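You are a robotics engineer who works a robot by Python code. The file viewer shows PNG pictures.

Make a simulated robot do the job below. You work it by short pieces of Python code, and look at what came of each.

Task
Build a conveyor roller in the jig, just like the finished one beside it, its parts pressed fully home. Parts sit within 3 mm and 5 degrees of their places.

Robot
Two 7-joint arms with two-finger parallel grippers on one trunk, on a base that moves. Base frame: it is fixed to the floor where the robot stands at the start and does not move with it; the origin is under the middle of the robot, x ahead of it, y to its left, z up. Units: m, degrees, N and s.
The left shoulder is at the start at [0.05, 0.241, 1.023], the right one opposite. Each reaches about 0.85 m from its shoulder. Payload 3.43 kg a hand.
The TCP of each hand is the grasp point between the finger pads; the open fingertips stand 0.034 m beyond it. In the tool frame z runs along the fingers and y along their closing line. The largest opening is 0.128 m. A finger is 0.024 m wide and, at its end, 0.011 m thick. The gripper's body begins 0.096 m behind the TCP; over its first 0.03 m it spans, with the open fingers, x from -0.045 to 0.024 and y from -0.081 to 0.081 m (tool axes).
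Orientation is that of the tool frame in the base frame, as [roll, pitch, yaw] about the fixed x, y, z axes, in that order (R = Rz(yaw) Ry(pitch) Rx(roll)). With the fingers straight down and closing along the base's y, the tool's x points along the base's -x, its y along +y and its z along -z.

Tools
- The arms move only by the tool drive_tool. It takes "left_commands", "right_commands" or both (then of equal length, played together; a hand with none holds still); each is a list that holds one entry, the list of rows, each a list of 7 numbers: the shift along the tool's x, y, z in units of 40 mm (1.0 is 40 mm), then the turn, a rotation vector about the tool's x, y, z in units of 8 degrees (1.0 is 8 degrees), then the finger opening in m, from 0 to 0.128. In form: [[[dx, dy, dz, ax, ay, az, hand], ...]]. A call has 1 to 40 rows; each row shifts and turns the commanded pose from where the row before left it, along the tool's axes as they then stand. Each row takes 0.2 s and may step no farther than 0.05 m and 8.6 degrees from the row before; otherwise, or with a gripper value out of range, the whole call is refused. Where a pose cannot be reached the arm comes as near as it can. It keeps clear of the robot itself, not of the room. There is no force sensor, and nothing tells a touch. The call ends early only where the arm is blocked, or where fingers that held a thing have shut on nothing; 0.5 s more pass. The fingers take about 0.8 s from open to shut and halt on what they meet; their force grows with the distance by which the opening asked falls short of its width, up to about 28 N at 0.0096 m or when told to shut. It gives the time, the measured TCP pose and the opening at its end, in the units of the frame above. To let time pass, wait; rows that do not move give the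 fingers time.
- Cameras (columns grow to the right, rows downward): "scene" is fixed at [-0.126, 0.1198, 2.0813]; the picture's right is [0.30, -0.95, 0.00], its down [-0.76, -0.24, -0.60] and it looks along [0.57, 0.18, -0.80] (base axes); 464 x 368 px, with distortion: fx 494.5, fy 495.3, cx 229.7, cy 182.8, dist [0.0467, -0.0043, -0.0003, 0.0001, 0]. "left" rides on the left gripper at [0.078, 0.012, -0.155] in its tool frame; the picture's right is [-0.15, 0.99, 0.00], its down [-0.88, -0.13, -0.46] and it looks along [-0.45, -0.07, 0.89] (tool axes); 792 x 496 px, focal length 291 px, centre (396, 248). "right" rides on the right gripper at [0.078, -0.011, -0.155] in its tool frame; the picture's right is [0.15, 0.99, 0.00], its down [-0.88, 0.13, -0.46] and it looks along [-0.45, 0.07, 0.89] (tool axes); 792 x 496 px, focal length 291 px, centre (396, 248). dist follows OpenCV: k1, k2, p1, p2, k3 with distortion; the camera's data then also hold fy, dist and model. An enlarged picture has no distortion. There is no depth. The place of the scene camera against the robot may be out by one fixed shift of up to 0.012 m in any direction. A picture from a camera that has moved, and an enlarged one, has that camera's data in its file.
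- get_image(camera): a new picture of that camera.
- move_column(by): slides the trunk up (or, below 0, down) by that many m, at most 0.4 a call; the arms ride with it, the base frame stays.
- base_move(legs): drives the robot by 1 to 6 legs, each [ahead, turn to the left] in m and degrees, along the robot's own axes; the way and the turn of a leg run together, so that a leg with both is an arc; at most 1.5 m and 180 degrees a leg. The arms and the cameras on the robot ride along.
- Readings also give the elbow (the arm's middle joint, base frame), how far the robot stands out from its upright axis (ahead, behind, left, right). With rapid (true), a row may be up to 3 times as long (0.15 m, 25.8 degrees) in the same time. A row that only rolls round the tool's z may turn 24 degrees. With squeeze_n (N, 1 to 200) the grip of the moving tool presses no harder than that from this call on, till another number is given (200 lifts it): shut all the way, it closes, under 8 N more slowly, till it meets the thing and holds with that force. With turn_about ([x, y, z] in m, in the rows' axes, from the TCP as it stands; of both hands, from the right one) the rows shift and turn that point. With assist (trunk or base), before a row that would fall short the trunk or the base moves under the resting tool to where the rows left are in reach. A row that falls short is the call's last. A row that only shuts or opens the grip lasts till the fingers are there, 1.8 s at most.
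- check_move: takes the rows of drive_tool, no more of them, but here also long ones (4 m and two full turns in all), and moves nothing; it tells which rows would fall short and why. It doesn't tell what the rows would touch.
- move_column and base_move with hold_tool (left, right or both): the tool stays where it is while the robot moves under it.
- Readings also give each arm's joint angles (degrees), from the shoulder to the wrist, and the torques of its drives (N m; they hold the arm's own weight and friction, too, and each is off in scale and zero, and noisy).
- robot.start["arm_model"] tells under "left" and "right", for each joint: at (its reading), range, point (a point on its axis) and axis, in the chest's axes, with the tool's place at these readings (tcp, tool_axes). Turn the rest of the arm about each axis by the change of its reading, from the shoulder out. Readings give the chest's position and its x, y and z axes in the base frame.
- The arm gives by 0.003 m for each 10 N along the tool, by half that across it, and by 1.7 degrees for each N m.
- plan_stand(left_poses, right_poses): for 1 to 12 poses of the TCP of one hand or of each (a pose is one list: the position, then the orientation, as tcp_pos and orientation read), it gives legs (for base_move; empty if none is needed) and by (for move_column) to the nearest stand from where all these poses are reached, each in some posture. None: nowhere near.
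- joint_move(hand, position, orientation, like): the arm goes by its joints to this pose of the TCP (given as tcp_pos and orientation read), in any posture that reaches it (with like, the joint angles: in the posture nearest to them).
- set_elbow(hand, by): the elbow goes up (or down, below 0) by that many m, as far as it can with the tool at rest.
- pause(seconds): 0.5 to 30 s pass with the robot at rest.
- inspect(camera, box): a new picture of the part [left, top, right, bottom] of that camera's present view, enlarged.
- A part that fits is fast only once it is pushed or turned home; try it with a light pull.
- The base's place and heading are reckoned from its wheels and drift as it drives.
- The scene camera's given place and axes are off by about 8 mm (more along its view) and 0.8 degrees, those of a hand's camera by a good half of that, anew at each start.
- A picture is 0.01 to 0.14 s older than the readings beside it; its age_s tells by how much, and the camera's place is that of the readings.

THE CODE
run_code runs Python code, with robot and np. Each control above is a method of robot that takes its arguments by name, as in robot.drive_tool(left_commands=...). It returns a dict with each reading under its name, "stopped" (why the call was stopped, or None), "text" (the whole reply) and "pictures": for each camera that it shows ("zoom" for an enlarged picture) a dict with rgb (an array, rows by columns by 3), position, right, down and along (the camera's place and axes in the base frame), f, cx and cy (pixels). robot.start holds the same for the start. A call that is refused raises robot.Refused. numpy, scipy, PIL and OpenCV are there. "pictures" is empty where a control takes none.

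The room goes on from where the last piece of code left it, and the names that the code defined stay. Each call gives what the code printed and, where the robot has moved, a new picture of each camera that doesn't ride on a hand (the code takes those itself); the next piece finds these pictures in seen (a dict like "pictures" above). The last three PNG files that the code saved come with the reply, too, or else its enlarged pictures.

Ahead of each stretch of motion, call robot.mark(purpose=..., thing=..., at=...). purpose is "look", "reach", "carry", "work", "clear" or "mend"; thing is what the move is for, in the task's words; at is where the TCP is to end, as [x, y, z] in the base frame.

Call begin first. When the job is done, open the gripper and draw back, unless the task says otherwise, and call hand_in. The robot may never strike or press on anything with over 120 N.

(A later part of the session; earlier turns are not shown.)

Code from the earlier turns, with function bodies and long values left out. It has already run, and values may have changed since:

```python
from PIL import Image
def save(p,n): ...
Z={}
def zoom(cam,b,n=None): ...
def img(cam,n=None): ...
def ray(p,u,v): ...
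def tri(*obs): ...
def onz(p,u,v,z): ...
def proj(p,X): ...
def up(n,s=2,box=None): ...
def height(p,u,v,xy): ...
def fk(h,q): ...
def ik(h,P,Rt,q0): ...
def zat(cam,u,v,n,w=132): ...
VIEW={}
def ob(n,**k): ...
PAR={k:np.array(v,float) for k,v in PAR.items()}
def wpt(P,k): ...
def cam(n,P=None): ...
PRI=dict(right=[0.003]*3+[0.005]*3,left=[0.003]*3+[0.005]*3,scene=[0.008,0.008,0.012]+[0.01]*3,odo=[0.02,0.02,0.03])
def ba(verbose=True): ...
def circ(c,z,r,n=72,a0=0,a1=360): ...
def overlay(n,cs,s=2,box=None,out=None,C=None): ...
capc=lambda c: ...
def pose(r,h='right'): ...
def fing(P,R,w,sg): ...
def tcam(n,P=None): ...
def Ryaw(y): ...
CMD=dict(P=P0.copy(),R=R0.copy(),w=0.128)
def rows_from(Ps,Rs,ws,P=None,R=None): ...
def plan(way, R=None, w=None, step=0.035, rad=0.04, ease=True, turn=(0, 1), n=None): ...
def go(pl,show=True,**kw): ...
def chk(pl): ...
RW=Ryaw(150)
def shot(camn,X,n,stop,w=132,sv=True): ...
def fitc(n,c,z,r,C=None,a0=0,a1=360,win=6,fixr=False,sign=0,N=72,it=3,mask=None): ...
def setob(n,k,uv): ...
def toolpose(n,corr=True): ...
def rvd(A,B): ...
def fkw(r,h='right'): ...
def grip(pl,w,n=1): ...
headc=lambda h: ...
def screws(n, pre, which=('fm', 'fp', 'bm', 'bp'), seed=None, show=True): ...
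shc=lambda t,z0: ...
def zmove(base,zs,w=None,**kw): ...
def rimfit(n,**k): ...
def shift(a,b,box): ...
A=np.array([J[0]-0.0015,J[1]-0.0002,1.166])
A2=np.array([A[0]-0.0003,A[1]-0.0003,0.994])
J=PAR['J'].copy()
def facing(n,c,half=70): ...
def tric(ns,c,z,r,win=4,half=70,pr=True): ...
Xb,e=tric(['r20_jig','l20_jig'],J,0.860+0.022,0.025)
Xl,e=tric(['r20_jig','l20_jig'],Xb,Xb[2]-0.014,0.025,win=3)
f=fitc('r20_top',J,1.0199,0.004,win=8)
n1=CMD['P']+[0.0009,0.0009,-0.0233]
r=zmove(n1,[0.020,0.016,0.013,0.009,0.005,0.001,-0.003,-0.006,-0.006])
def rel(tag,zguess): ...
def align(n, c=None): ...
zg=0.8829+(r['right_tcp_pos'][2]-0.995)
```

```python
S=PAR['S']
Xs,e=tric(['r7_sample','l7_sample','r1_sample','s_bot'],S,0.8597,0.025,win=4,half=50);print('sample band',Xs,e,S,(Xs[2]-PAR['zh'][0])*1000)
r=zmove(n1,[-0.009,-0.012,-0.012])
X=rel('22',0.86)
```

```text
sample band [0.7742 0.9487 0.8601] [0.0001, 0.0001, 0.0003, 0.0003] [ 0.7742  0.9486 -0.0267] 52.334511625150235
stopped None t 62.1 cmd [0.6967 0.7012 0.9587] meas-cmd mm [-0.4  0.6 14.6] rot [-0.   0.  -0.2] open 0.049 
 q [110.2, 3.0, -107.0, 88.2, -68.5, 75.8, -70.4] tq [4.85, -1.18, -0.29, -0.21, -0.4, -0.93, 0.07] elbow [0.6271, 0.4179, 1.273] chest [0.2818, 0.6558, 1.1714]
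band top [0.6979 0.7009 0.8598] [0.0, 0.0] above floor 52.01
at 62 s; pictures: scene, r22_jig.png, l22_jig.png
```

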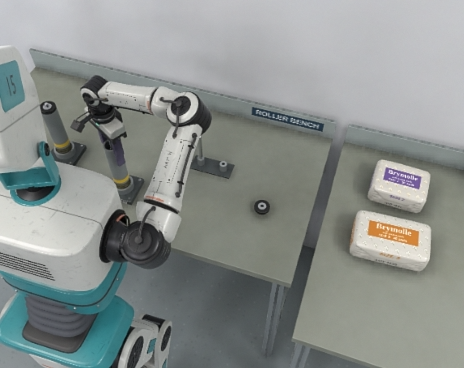

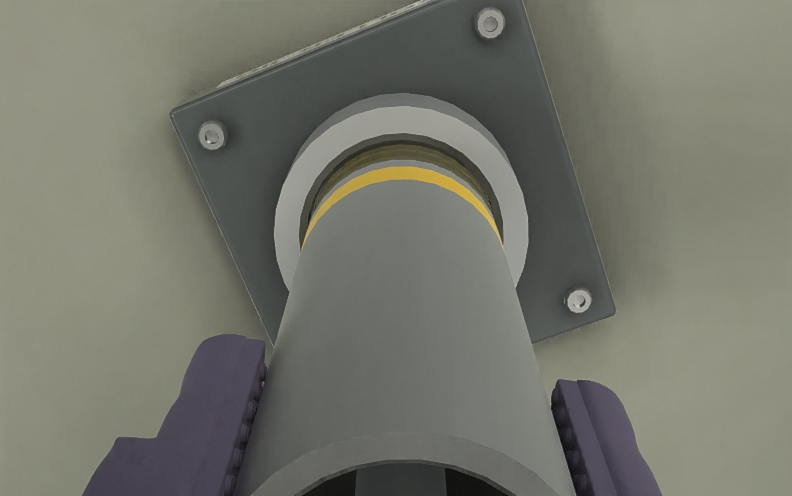

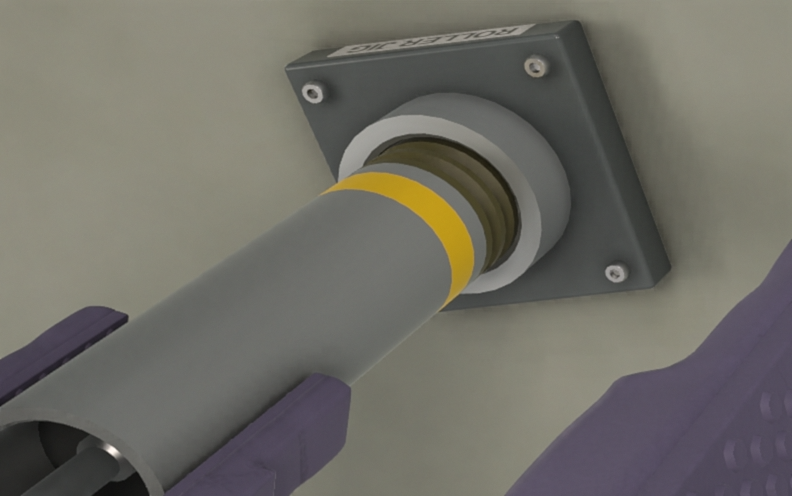

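```python
robot.mark(purpose='work',thing='try the tube with a light pull',at=(n1+[0,0,0.0035]).tolist())
r=zmove(n1,[-0.006,0.0,0.0035])
X=rel('23',0.863)
shot('right',np.r_[J[:2],1.0],'r23_top','R23',200)
def pair(ns,box,s,out):
    ims=[]
    for n in ns:
        u,v=proj(cam(n),box[0]);w,hh=box[1]
        im=Image.fromarray(np.asarray(Z[n]['rgb']).astype('uint8')).crop((int(u-w),int(v-hh),int(u+w),int(v+hh))).resize((2*w*s,2*hh*s),Image.BICUBIC);ims.append((255*(np.asarray(im)/255.)**0.7).astype('uint8'))
    Image.fromarray(np.concatenate(ims,1)).save(out+'.png')
pair(['l22_jig','l23_jig'],(np.r_[J[:2],0.83],(120,110)),3,'cmp')
```

```text
stopped None t 63.1 cmd [0.6967 0.7012 0.9742] meas-cmd mm [-0.8  1.7  1.4] rot [ 0.05  0.09 -0.1 ] open 0.049 
 q [110.6, 3.3, -106.6, 88.7, -68.4, 76.1, -70.2] tq [12.31, 3.06, 4.99, -2.38, 0.06, -0.04, 0.03] elbow [0.6268, 0.4169, 1.2777] chest [0.2843, 0.6561, 1.1722]
band top [0.6978 0.7009 0.8623] [0.0, 0.0] above floor 54.52
at 63 s; pictures: scene, l23_jig.png, r23_top.png, cmp.png
```

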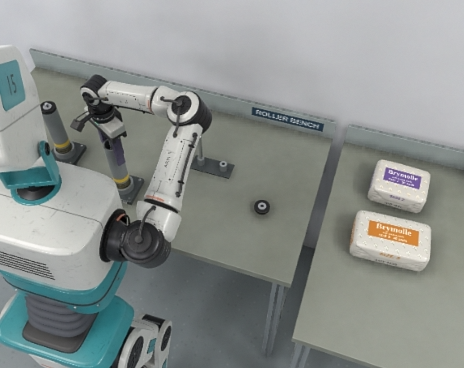

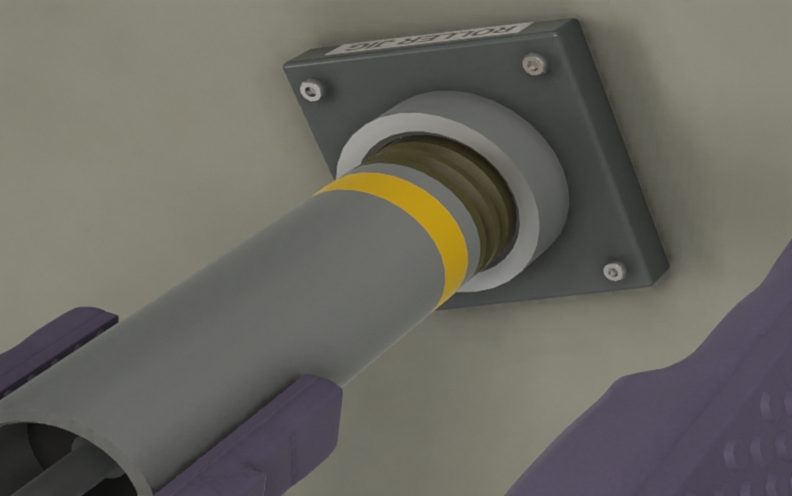

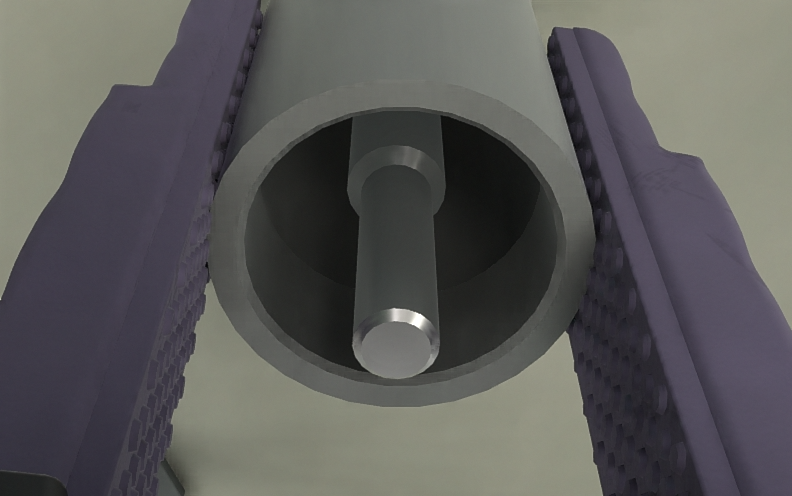

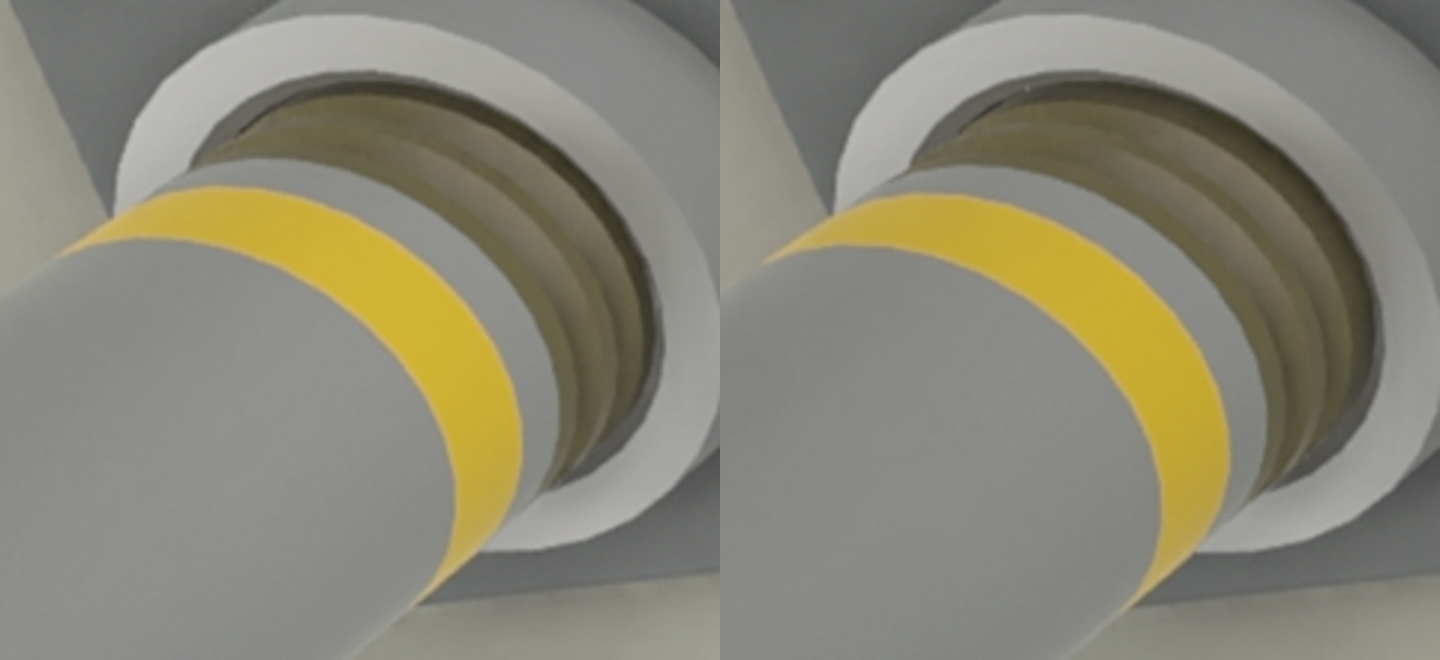

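```python
robot.mark(purpose='work',thing='seat the tube and drive head in the jig',at=n1.tolist())
r=zmove(n1,[0.0,-0.003,0.0],show=False)
robot.mark(purpose='clear',thing='roller tube',at=(n1+[0,0,0.11]).tolist())
r=go(grip(None,0.085),show=False)
c=PAR['cap'].copy();print(c)
robot.mark(purpose='reach',thing='black bearing cap of the roller',at=[float(c[0]),float(c[1]),0.825])
c0=CMD['P'];A=np.array([c[0]-0.0005,c[1]-0.0003,0.87])
pl=plan([c0+[0,0,0.145],[A[0]-0.01,A[1]+0.08,1.0],[A[0],A[1],0.93],A],step=0.045,rad=[0.05,0.1,0.05]);print(len(pl[0]))
t=robot.check_move(right_commands=[rows_from(*pl)])['text'];print(t);assert 'every row' in t
print(np.array(pl[0])[:7])
r=go(pl)
shot('right',None,'r24','R24');shot('right',c,'r24_cap','R24',160);shot('left',np.r_[J[:2],0.94],'l24','L24',170)
```

```text
[0.7526 0.251  0.7997]
17
every row is in reach
[[0.6967 0.7012 0.9841]
 [0.6967 0.7012 1.0153]
 [0.6967 0.7012 1.0599]
 [0.6983 0.6879 1.1003]
 [0.7035 0.6452 1.0982]
 [0.7087 0.6029 1.085 ]
 [0.7139 0.5606 1.0718]]
stopped None t 68.8 cmd [0.7521 0.2507 0.87  ] meas-cmd mm [-1.5  1.5  1.3] rot [-0.04  0.14 -0.1 ] open 0.0852 
 q [102.1, 63.7, -118.3, 91.6, -84.8, 72.7, -124.2] tq [10.34, -1.41, 4.89, -0.54, -0.03, 0.0, 0.07] elbow [0.4857, 0.1453, 1.1981] chest [0.2842, 0.6561, 1.1724]
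at 69 s; pictures: scene, r24.png, r24_cap.png, l24.png
```

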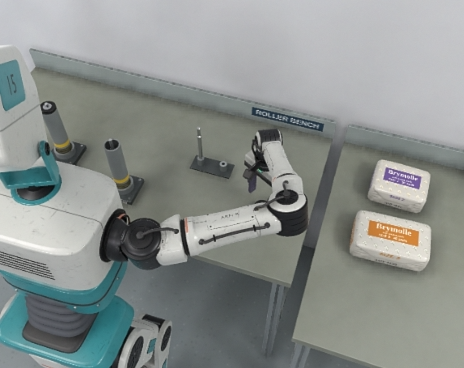

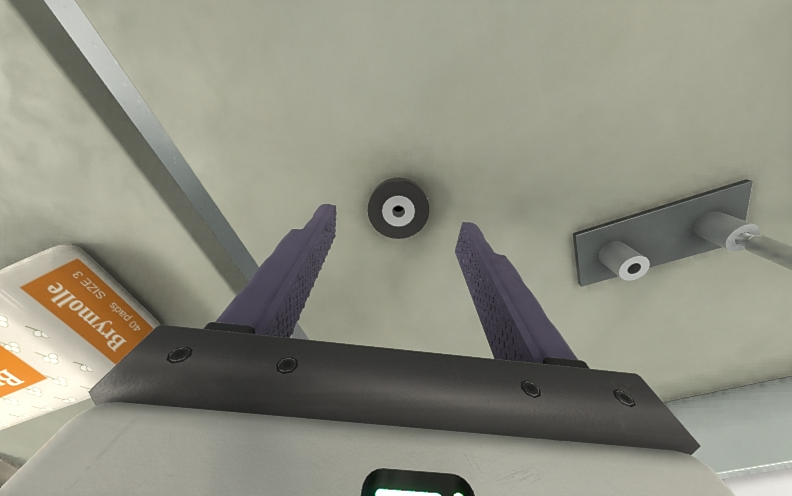

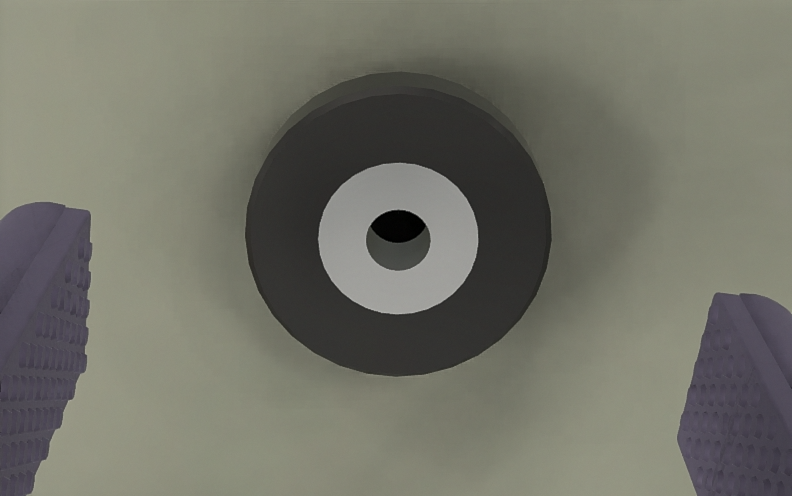

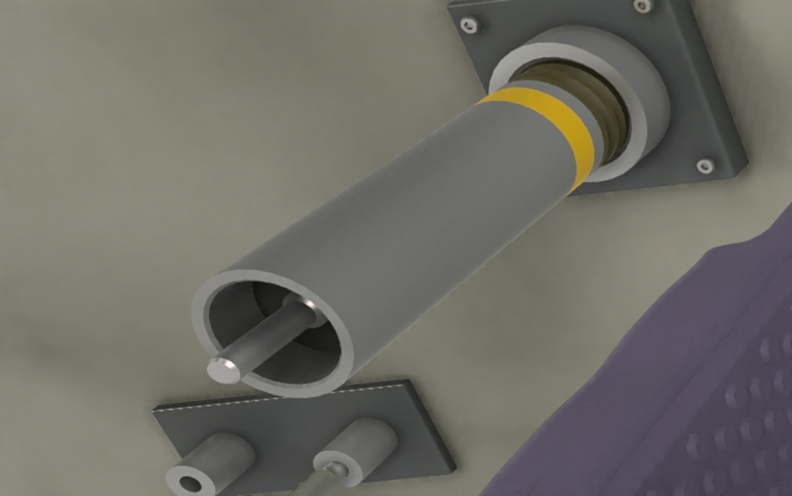

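```python
def capintool(n,zg):
    C=tcam(n);c=np.zeros(2);z=zg
    for w in (14,4,3):
        f=fitc(n,c,z,0.013,C=C,sign=-1,win=w);o=C['position'];X=o+(np.r_[f[0],z]-o)*0.013/f[1];c,z=X[:2],X[2]
    return X,f[3:]
X,q=capintool('r24_cap',0.071);print(X,q)
P,R=toolpose('r24');print(((P-CMD['P'])*1000).round(1),rvd(R,RW),P+R@X)
G=CMD['P']+R@X+[0,0,0.0255];print(G)
robot.mark(purpose='reach',thing='black bearing cap of the roller',at=G.tolist())
r=go(plan([G],w=0.075,step=0.025))
shot('right',c,'r25_cap','R25',180);shot('left',c,'l25_cap','L25')
print(capintool('r25_cap',0.0255))
```

```text
[-0.0009  0.0005  0.0712] (1.625377074200747e-06, 72)
[-1.3  0.9  0.9] [ 0.0429  0.1393 -0.1988] [0.7516 0.2516 0.7997]
[0.7529 0.2507 0.8243]
stopped None t 69.9 cmd [0.7529 0.2507 0.8243] meas-cmd mm [-0.1  2.3  0.7] rot [-0.04  0.14 -0.2 ] open 0.0752 
 q [96.0, 61.5, -119.0, 88.7, -86.3, 66.5, -124.3] tq [10.0, -1.17, 4.79, -0.75, 0.08, -0.01, 0.0] elbow [0.4973, 0.151, 1.183] chest [0.2842, 0.6561, 1.1724]
(array([ 0.0007, -0.0008,  0.0252]), (5.237483238400634e-07, 72))
at 70 s; pictures: scene, r25_cap.png, l25_cap.png
```

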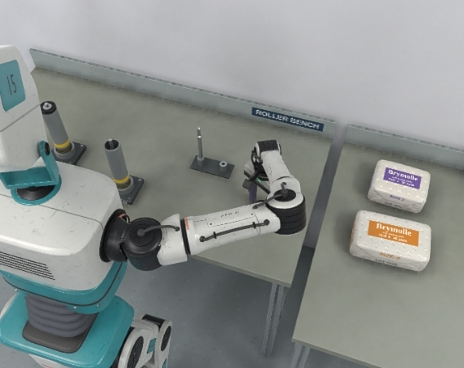

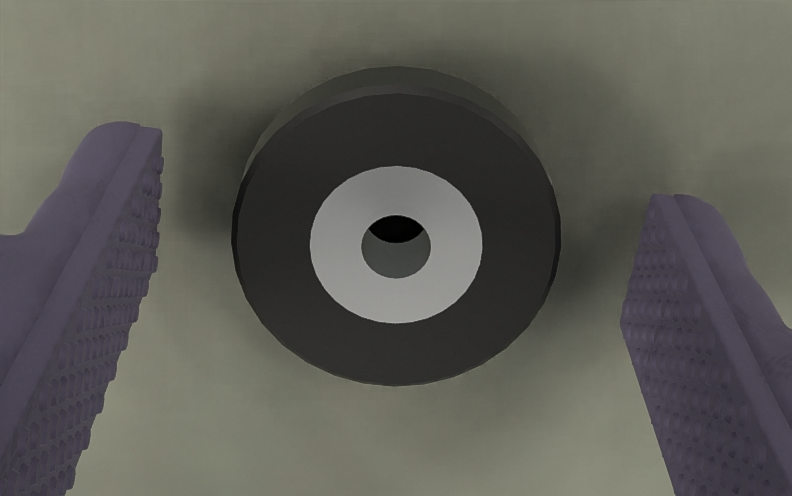

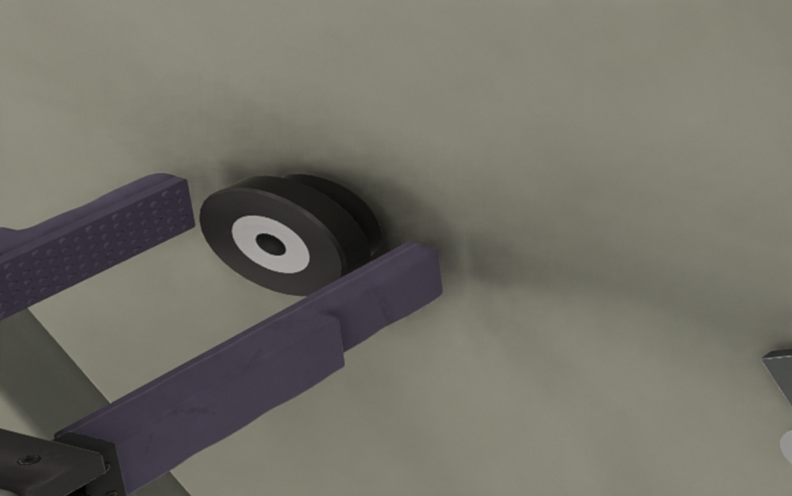

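```python
r=go(grip(None,0.035))
shot('right',c,'r26_cap','R26',180);shot('left',c,'l26_cap','L26')
print(capintool('r26_cap',0.0255))
```

```text
stopped None t 70.6 cmd [0.7529 0.2507 0.8243] meas-cmd mm [0.3 2.  2. ] rot [-0.04  0.14 -0.1 ] open 0.0487 
 q [96.0, 61.5, -118.9, 88.8, -86.3, 66.5, -124.2] tq [10.15, -0.12, 4.48, -0.5, 0.03, 0.07, 0.03] elbow [0.4973, 0.151, 1.183] chest [0.2842, 0.6561, 1.1724]
(array([ 0.0002, -0.    ,  0.0253]), (2.3955955211199184e-06, 72))
at 71 s; pictures: scene, r26_cap.png, l26_cap.png
```

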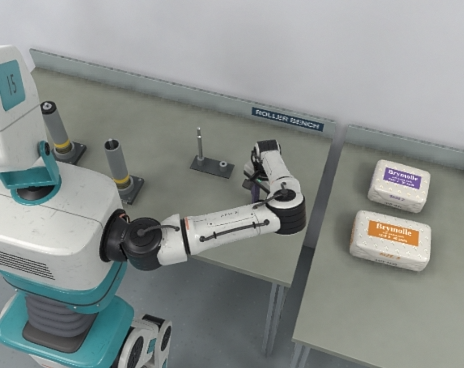

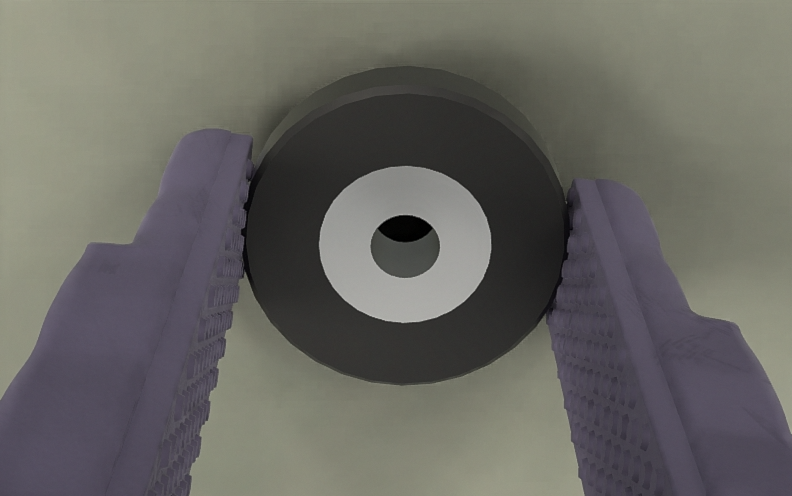

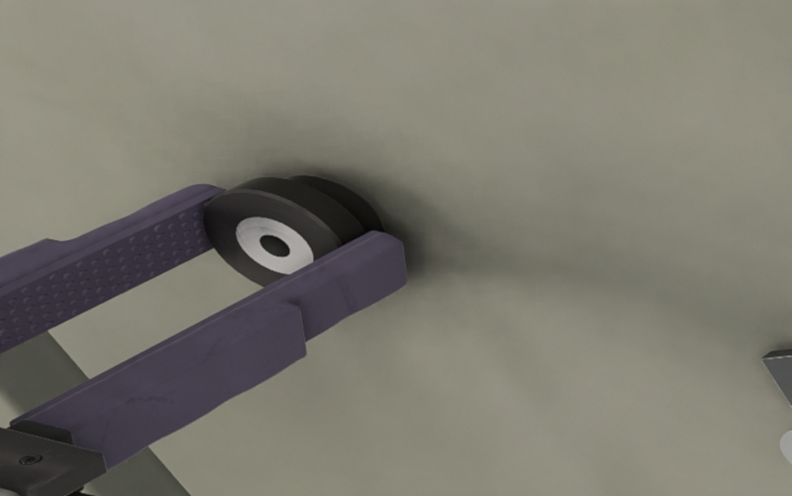

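```python
shot('left',np.r_[J[:2],0.85],'l26_jig','L26');shot('left',np.r_[J[:2],1.0],'l26_top','L26');shot('left',np.r_[S[:2],0.93],'l26_sample','L26',170)
shot('scene',np.r_[J[:2],0.92],'s26','S',77)
align('l26_jig')
for n in ('l26_top','s26'):
    f=fitc(n,J,0.9978,0.025,win=4,a0=0,a1=360);g=fitc(n,J,0.9968,0.020,win=4,sign=1);t=fitc(n,J,1.0199,0.004,win=4)
    print(n,'tube',f[0],round(f[1],4),'mouth',g[0],round(g[1],4),'tip',t[0],round(t[1],4))
print(J)
overlay('s26',[(J,0.9978,0.025),(J,1.0199,0.004,24),(J,0.8178,0.034),(J,0.86,0.025)],3,[120,0,340,374]);overlay('l26_top',[(J,0.9978,0.025),(J,1.0199,0.004,24)],3,[260,130,540,360])
```

```text
l26_top tube [0.6979 0.7005] 0.025 mouth [0.6978 0.7005] 0.0202 tip [0.6975 0.7004] 0.004
s26 tube [0.6984 0.702 ] 0.0249 mouth [0.6983 0.702 ] 0.0202 tip [0.6972 0.7011] 0.005
[ 0.6975  0.7007 -0.0272]
at 71 s; pictures: s26.png, s26_ov.png, l26_top_ov.png
```

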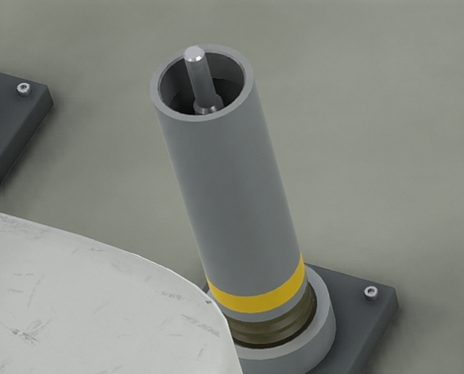

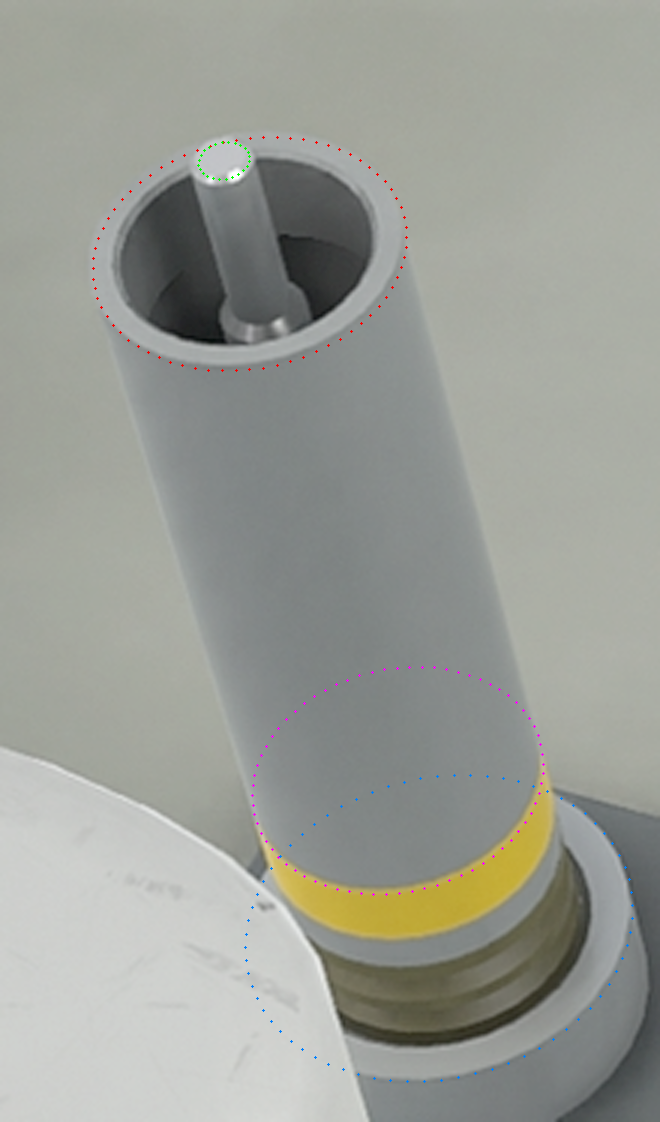

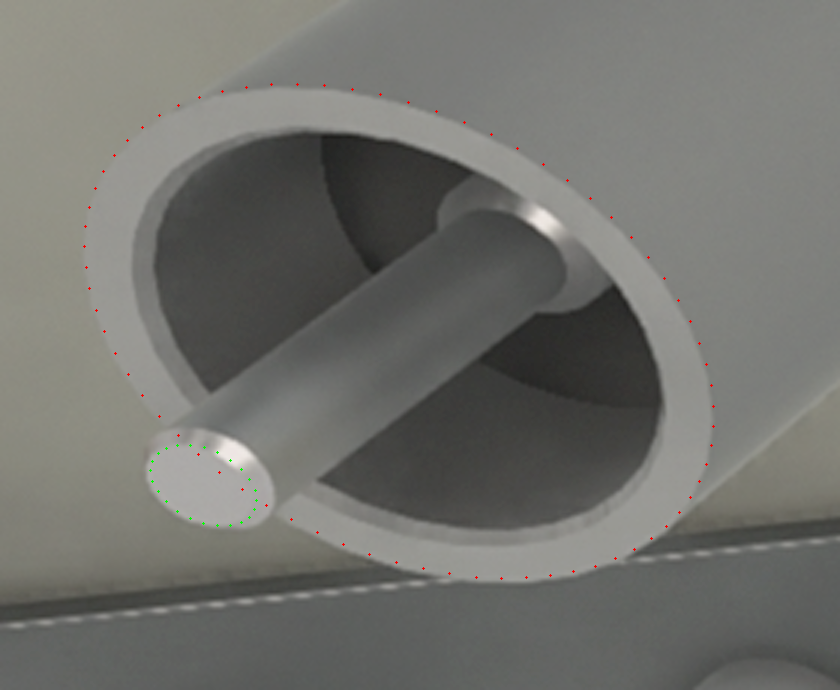

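```python
A=np.array([J[0]-0.0007,J[1]-0.0002,1.072])
robot.mark(purpose='carry',thing='black bearing cap onto the shaft and tube',at=[float(J[0]),float(J[1]),1.033])
c0=CMD['P']
pl=plan([c0+[0,0,0.10],[0.712,0.58,1.095],[A[0],A[1],1.095],A],step=0.045,rad=[0.08,0.08,0.023]);print(len(pl[0]))
t=robot.check_move(right_commands=[rows_from(*pl)])['text'];print(t);assert 'every row' in t
r=go(pl)
shot('left',np.r_[J[:2],0.85],'l27_jig','L27');shot('right',np.r_[J[:2],0.83],'r27_jig','R27',200)
shot('right',np.r_[J[:2],1.02],'r27_top','R27',180);shot('left',np.r_[J[:2],1.02],'l27_top','L27');shot('scene',np.r_[J[:2],0.99],'s27','S',77)
print(capintool('r27_top',0.0255))
```

```text
16
every row is in reach
stopped None t 74.3 cmd [0.6968 0.7005 1.072 ] meas-cmd mm [ 1.   2.4 -0.6] rot [-0.04  0.14 -0.2 ] open 0.0483 
 q [118.7, 3.6, -100.1, 83.1, -60.5, 86.3, -73.9] tq [11.74, 3.54, 4.65, -2.68, 0.14, 0.1, -0.01] elbow [0.6078, 0.4143, 1.3176] chest [0.2839, 0.6573, 1.1737]
(array([ 0.0002, -0.    ,  0.0253]), (7.568394995192268e-06, 72))
at 74 s; pictures: scene, r27_top.png, l27_top.png, s27.png
```

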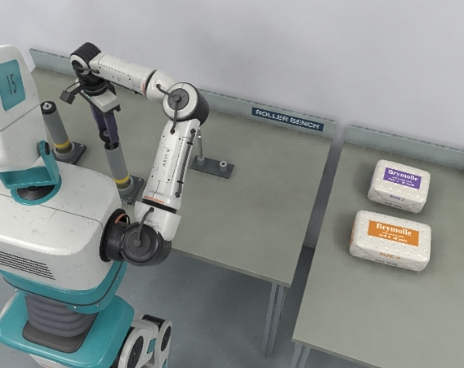

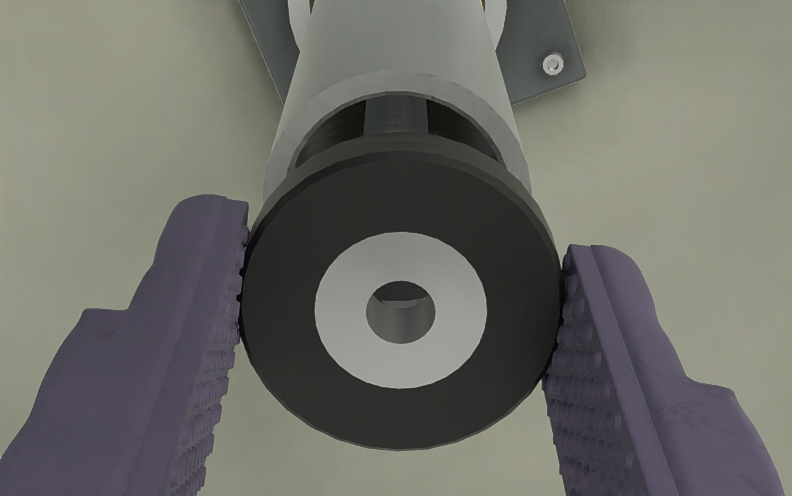

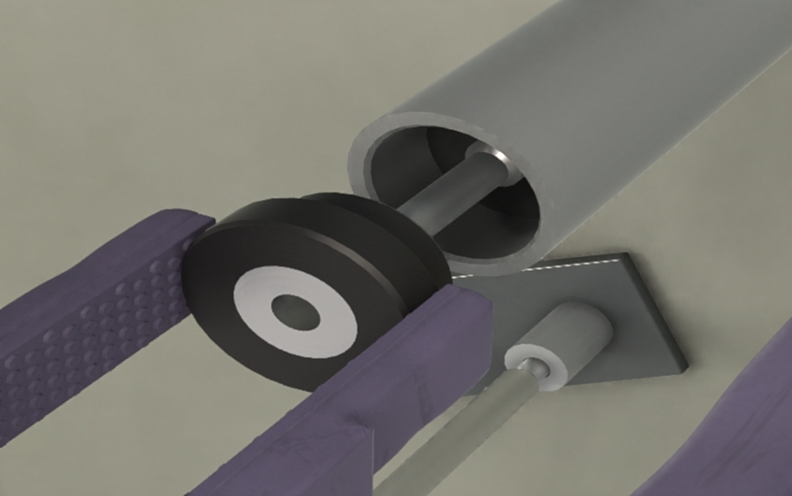

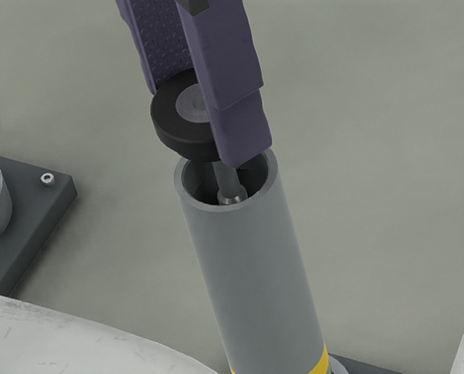

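```python
align('l27_jig');align('r27_jig')
ns=['r27_top','l27_top']
Xt,e=tric(ns,J,0.9978,0.025,win=6,half=85);print('tube top',Xt,e)
o=[]
for n,uv in zip(ns,((401,312),(296,312))):
    f=fitc(n,onz(cam(n),*uv,1.047),1.047,0.013,sign=-1,win=5);o.append((cam(n),*f[2]));print(n,f)
Xc,e=tri(*o);print('cap top',Xc,e,(Xc-Xt)*1000)
Xm,e=tric(['r27_top','l27_top'],Xt,Xt[2],0.0212,win=3,half=55);print('mouth',Xm,e)
overlay('r27_top',[(Xt,Xt[2],0.025),(Xc,Xc[2],0.013),(Xc,1.019,0.005,36),(Xc,Xt[2],0.025)],2,[200,40,600,400])
overlay('l27_top',[(Xt,Xt[2],0.025),(Xc,Xc[2],0.013),(Xc,1.005,0.005,36),(Xc,Xt[2],0.025),(Xc,Xc[2]-0.020,0.02)],3,[170,90,580,400])
```

```text
tube top [0.6977 0.7007 0.998 ] [0.0001, 0.0001]
r27_top (array([0.6975, 0.7013]), np.float64(0.013092915638260124), array([400.2923, 312.1831]), 7.172619773778907e-06, 72)
l27_top (array([0.6978, 0.7003]), np.float64(0.013099500519937343), array([295.6178, 312.5104]), 1.8965575887120237e-05, 72)
cap top [0.6972 0.7015 1.048 ] [0.0001, 0.0001] [-0.4697  0.8285 49.9949]
mouth [0.6976 0.7007 0.998 ] [0.0001, 0.0001]
at 74 s; pictures: r27_top_ov.png, l27_top_ov.png
```

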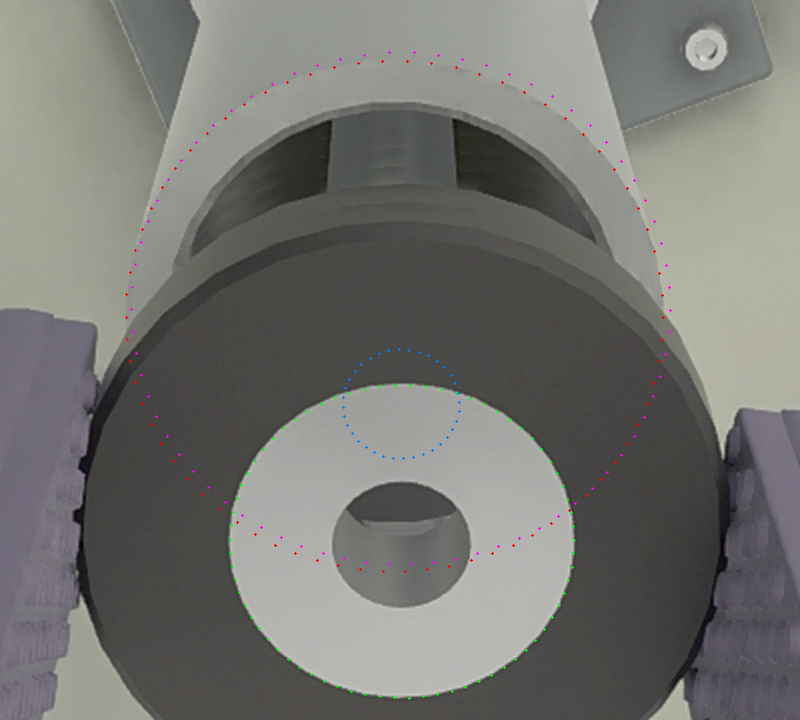

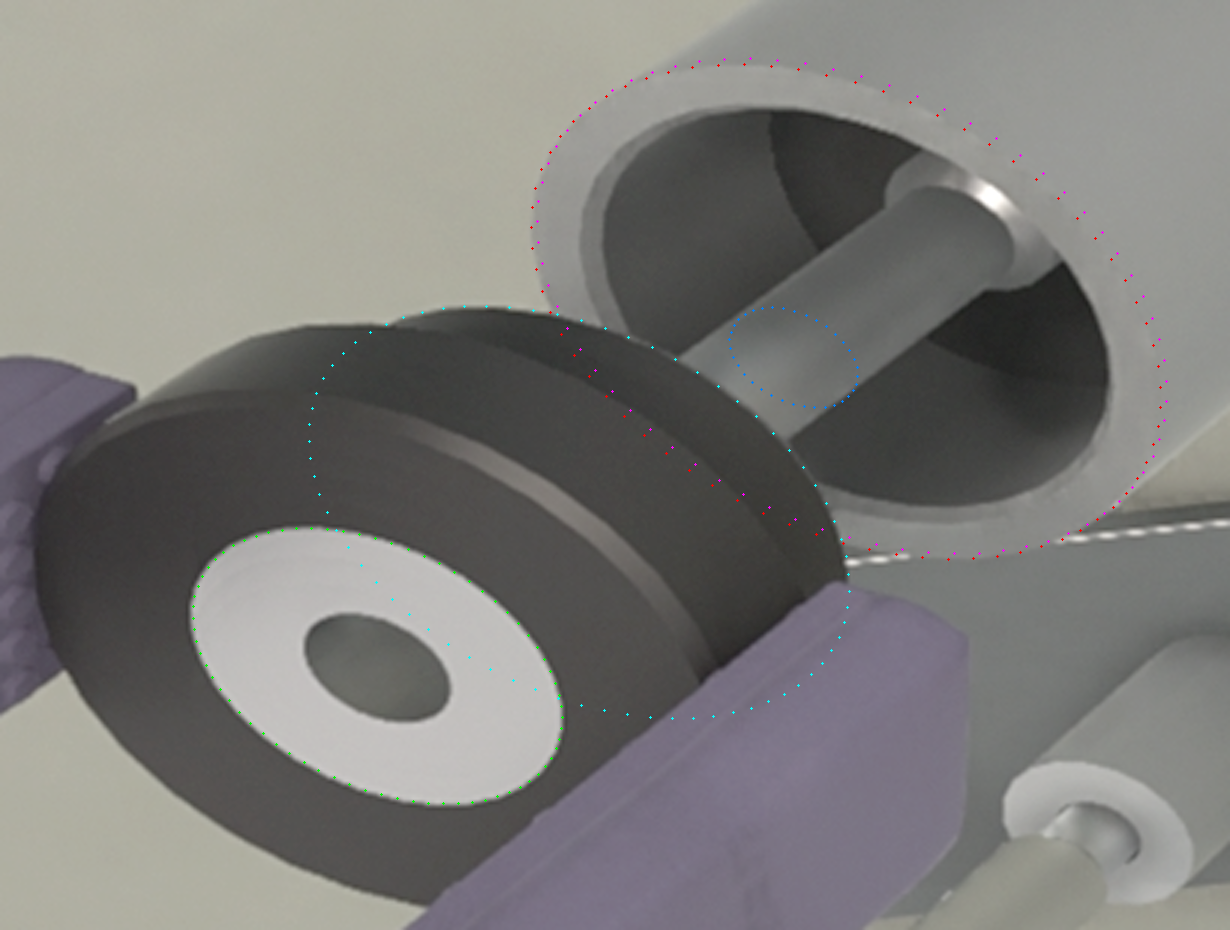

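```python
n2=CMD['P']+[0.00045,-0.0008,-0.040]
robot.mark(purpose='carry',thing='black bearing cap onto the shaft and tube',at=n2.tolist())
r=zmove(n2,[0.037,0.031,0.025,0.020,0.016,0.0135])
def capz(tag,zg):
    shot('left',np.r_[J[:2],0.85],'l%s_jig'%tag,'L'+tag);shot('right',np.r_[J[:2],0.83],'r%s_jig'%tag,'R'+tag,200)
    shot('right',np.r_[J[:2],zg],'r%s_top'%tag,'R'+tag,180);shot('left',np.r_[J[:2],zg],'l%s_top'%tag,'L'+tag)
    align('l%s_jig'%tag);align('r%s_jig'%tag);o=[]
    for n in ('r%s_top'%tag,'l%s_top'%tag):
        f=fitc(n,J,zg,0.013,sign=-1,win=12);o.append((cam(n),*f[2]))
    X,e=tri(*o);print('cap top',X,e,'above floor',round((X[2]-PAR['zh'][0])*1000,2),'in tool',capintool('r%s_top'%tag,0.0253));return X
X=capz('28',1.0215)
```

```text
stopped None t 75.7 cmd [0.6972 0.6997 1.0455] meas-cmd mm [ 0.8  1.9 -0.3] rot [-0.04  0.14 -0.1 ] open 0.0483 
 q [116.3, 3.8, -101.6, 85.0, -62.7, 83.6, -73.0] tq [11.46, 3.07, 4.65, -2.78, 0.09, -0.03, 0.03] elbow [0.6146, 0.4114, 1.3073] chest [0.2839, 0.6573, 1.1737]
cap top [0.6984 0.701  1.0217] [0.0002, 0.0002] above floor 213.94 in tool (array([ 0.0002, -0.    ,  0.0253]), (3.340743644354542e-06, 72))
at 76 s; pictures: scene, r28_jig.png, r28_top.png, l28_top.png
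```

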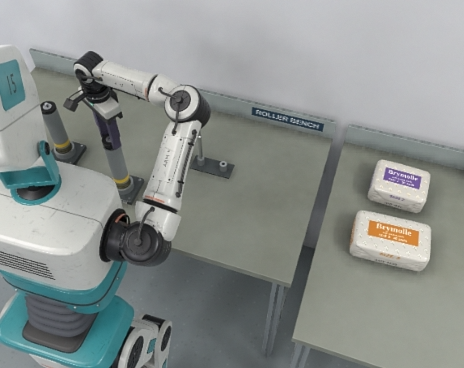

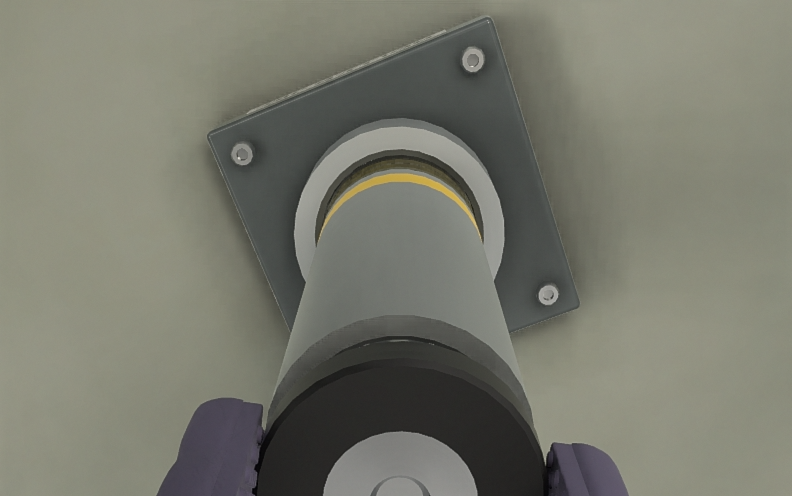

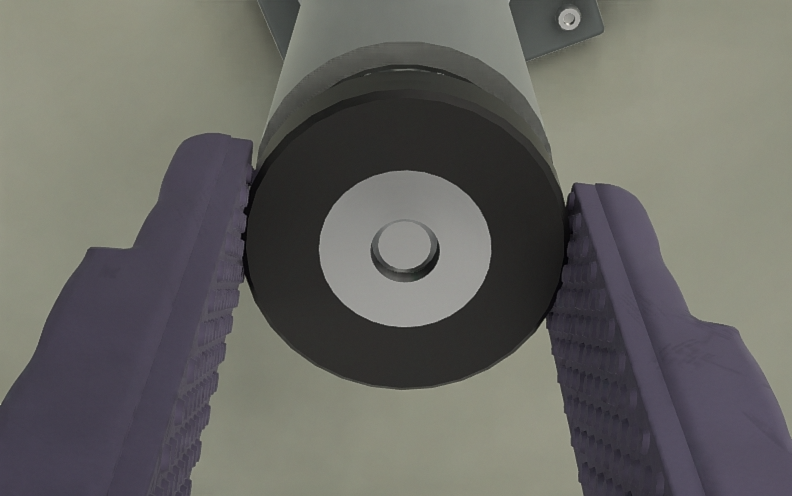

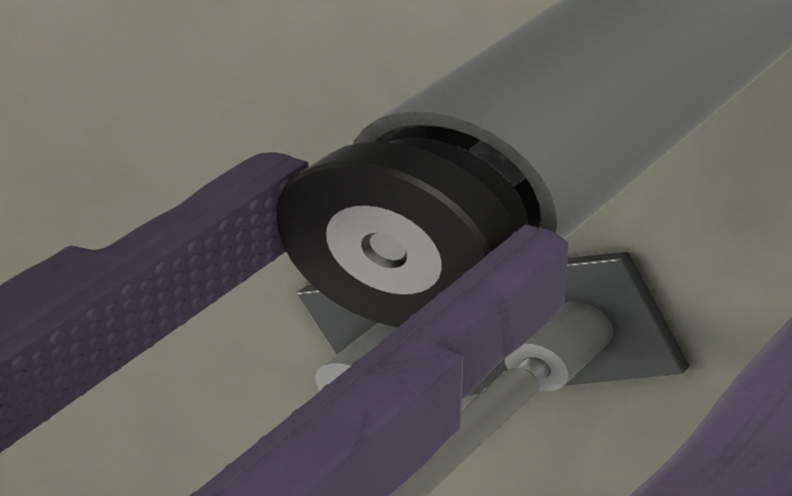

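```python
n2=n2+[-0.0004,-0.0001,-0.0002]
robot.mark(purpose='work',thing='press the black bearing cap home in the tube',at=n2.tolist())
r=zmove(n2,[0.011,0.008,0.004,0.0,-0.004,-0.008,-0.008])
X=capz('29',1.0217+r['right_tcp_pos'][2]-1.0458)
```

```text
stopped None t 77.2 cmd [0.6968 0.6996 1.0238] meas-cmd mm [-0.   1.6 10.7] rot [ 0.   0.  -0.2] open 0.0483 
 q [115.1, 3.9, -102.3, 85.9, -64.0, 82.2, -72.3] tq [6.14, -0.08, 0.71, -0.5, 0.15, -0.38, 0.09] elbow [0.6169, 0.4164, 1.3016] chest [0.2826, 0.6555, 1.1738]
cap top [0.6978 0.7006 1.0091] [0.0002, 0.0002] above floor 201.31 in tool (array([ 0.0002, -0.    ,  0.0253]), (1.3876843626700955e-06, 72))
at 77 s; pictures: scene, r29_jig.png, r29_top.png, l29_top.png
```

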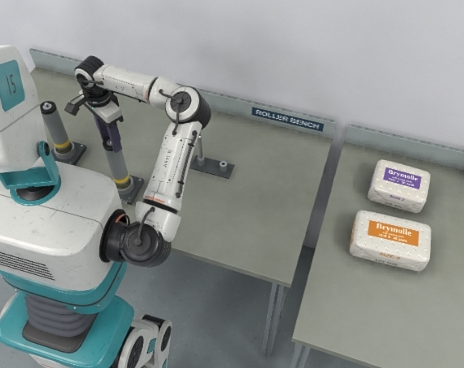

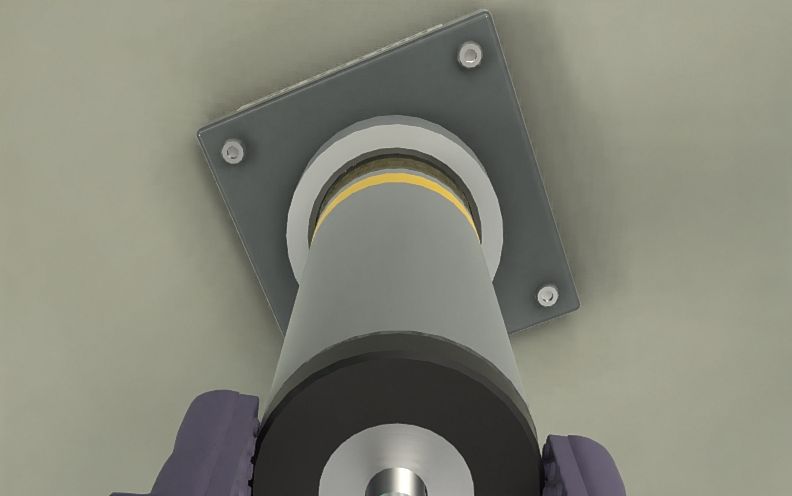

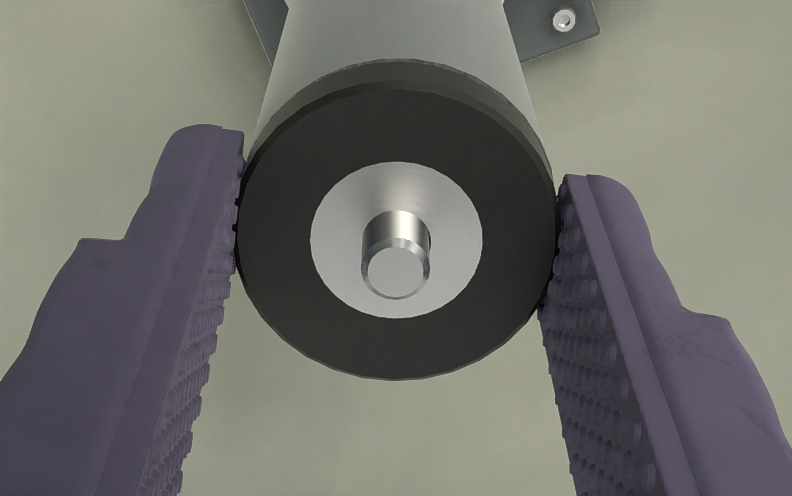

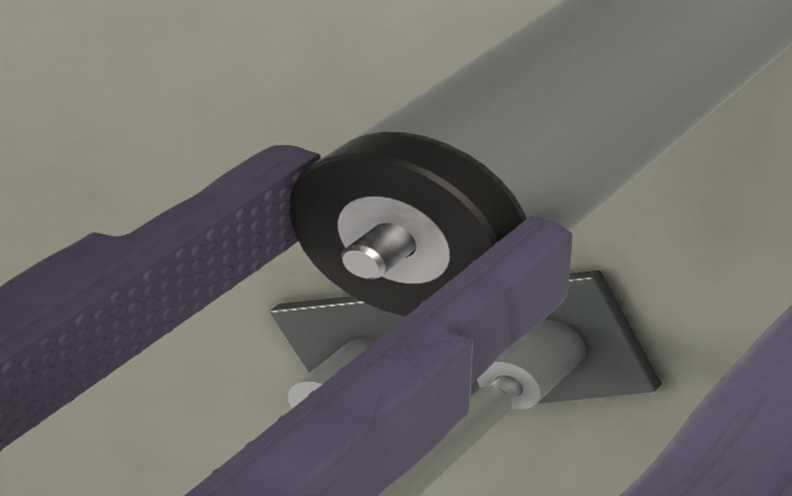

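```python
def tipz(tag,Xc,zg=1.0199):
    o=[]
    for n in ('r%s_top'%tag,'l%s_top'%tag):
        f=fitc(n,Xc,zg,0.004,win=3,fixr=True);o.append((cam(n),*f[2]))
    X,e=tri(*o);print('tip',X,e,'sticks out',round((X[2]-Xc[2])*1000,2));return X
print(tri((cam('r29_top'),395.5,271),(cam('l29_top'),362,263.5)));tipz('29',X)
r=zmove(n2,[-0.011,-0.014,-0.014])
X=capz('30',1.008);tipz('30',X)
```

```text
(array([0.6976, 0.7006, 1.0195]), [0.0002, 0.0002])
tip [0.6975 0.7006 1.0199] [0.0002, 0.0002] sticks out 10.84
stopped None t 78.0 cmd [0.6968 0.6996 1.0178] meas-cmd mm [-0.1  1.9 16.3] rot [ 0.47 -0.39 -0.3 ] open 0.0483 
 q [115.0, 4.1, -102.3, 86.2, -64.3, 81.8, -72.1] tq [2.45, -1.36, -1.58, 1.23, -0.03, -0.46, -0.02] elbow [0.6164, 0.411, 1.2991] chest [0.2814, 0.6562, 1.1728]
cap top [0.6978 0.7011 1.0088] [0.0004, 0.0004] above floor 201.01 in tool (array([0.0002, 0.    , 0.0254]), (2.2131118401352845e-06, 72))
tip [0.6976 0.701  1.0202] [0.0004, 0.0004] sticks out 11.41
at 78 s; pictures: scene, r30_jig.png, r30_top.png, l30_top.png
```

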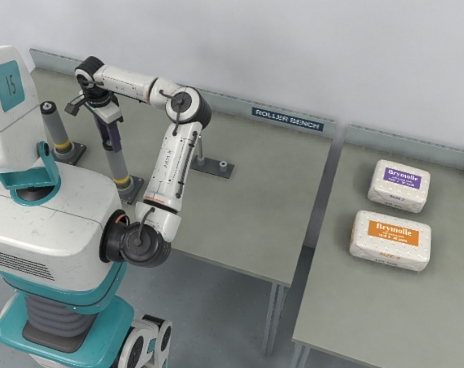

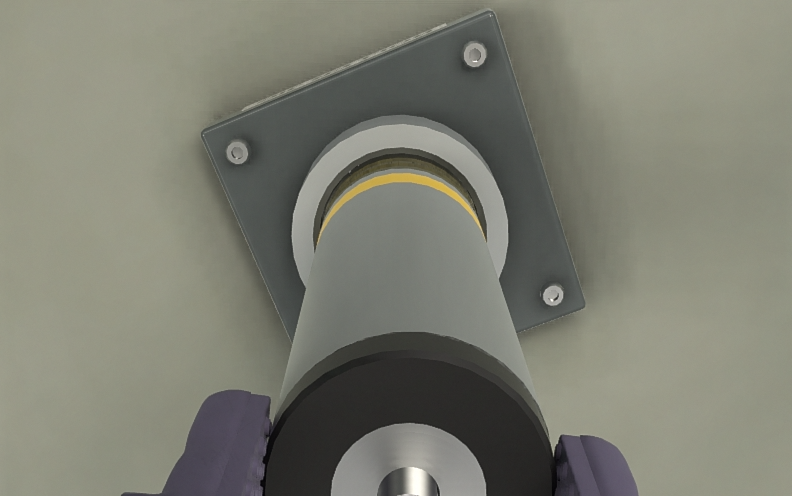

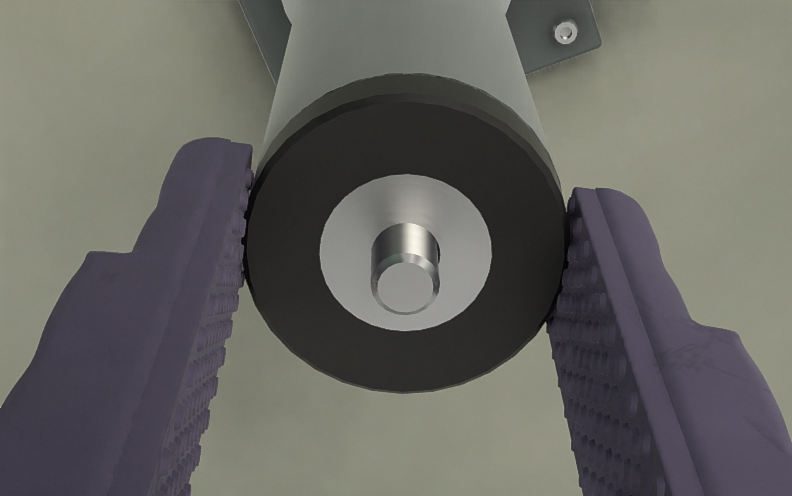

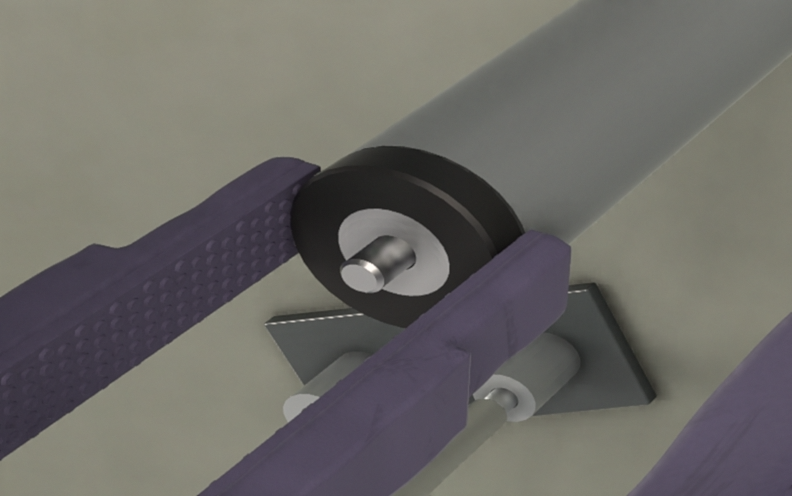

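```python
o=[];o2=[]
for n in ('l1_stop','s_top'):
    f=fitc(n,S,1.008,0.013,sign=-1,win=4);o.append((cam(n),*f[2]))
    g=fitc(n,S,1.0198,0.004,win=2,fixr=True);o2.append((cam(n),*g[2]));print(n,'sticks out',(height(cam(n),*g[2],f[0])[0]-1.008)*1000)
print(tri(*o),tri(*o2))
robot.mark(purpose='work',thing='try the black bearing cap with a light pull',at=(n2+[0,0,0.004]).tolist())
r=zmove(n2,[-0.007,-0.001,0.002,0.0042])
X=capz('31',1.0115);tipz('31',X,X[2]+0.0117)
Xb,e=tric(['r31_jig','l31_jig'],J,0.8625,0.025,win=6);print('band',Xb,(Xb[2]-PAR['zh'][0])*1000,'cap-band',(X[2]-Xb[2])*1000)
```

```text
l1_stop sticks out 12.271733164204601
s_top sticks out 11.644301884694563
(array([0.7736, 0.9486, 1.0089]), [0.0001, 0.0001]) (array([0.7743, 0.9483, 1.0202]), [0.0002, 0.0002])
stopped None t 79.0 cmd [0.6968 0.6996 1.036 ] meas-cmd mm [-0.2  0.8  1.1] rot [ 0.05  0.09 -0.  ] open 0.0485 
 q [115.4, 3.9, -101.8, 85.8, -63.7, 82.9, -72.4] tq [11.82, 3.02, 4.72, -2.82, 0.12, 0.01, 0.01] elbow [0.6176, 0.4114, 1.3057] chest [0.2835, 0.6566, 1.1722]
cap top [0.6975 0.7005 1.0129] [0.0003, 0.0003] above floor 205.15 in tool (array([ 0.0003, -0.    ,  0.0253]), (6.959348060396435e-06, 72))
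tip [0.6971 0.7007 1.0254] [0.0002, 0.0002] sticks out 12.48
band [0.698  0.7006 0.8601] 52.27645298682005 cap-band 152.87347606336388
at 79 s; pictures: scene, r31_jig.png, r31_top.png, l31_top.png
```

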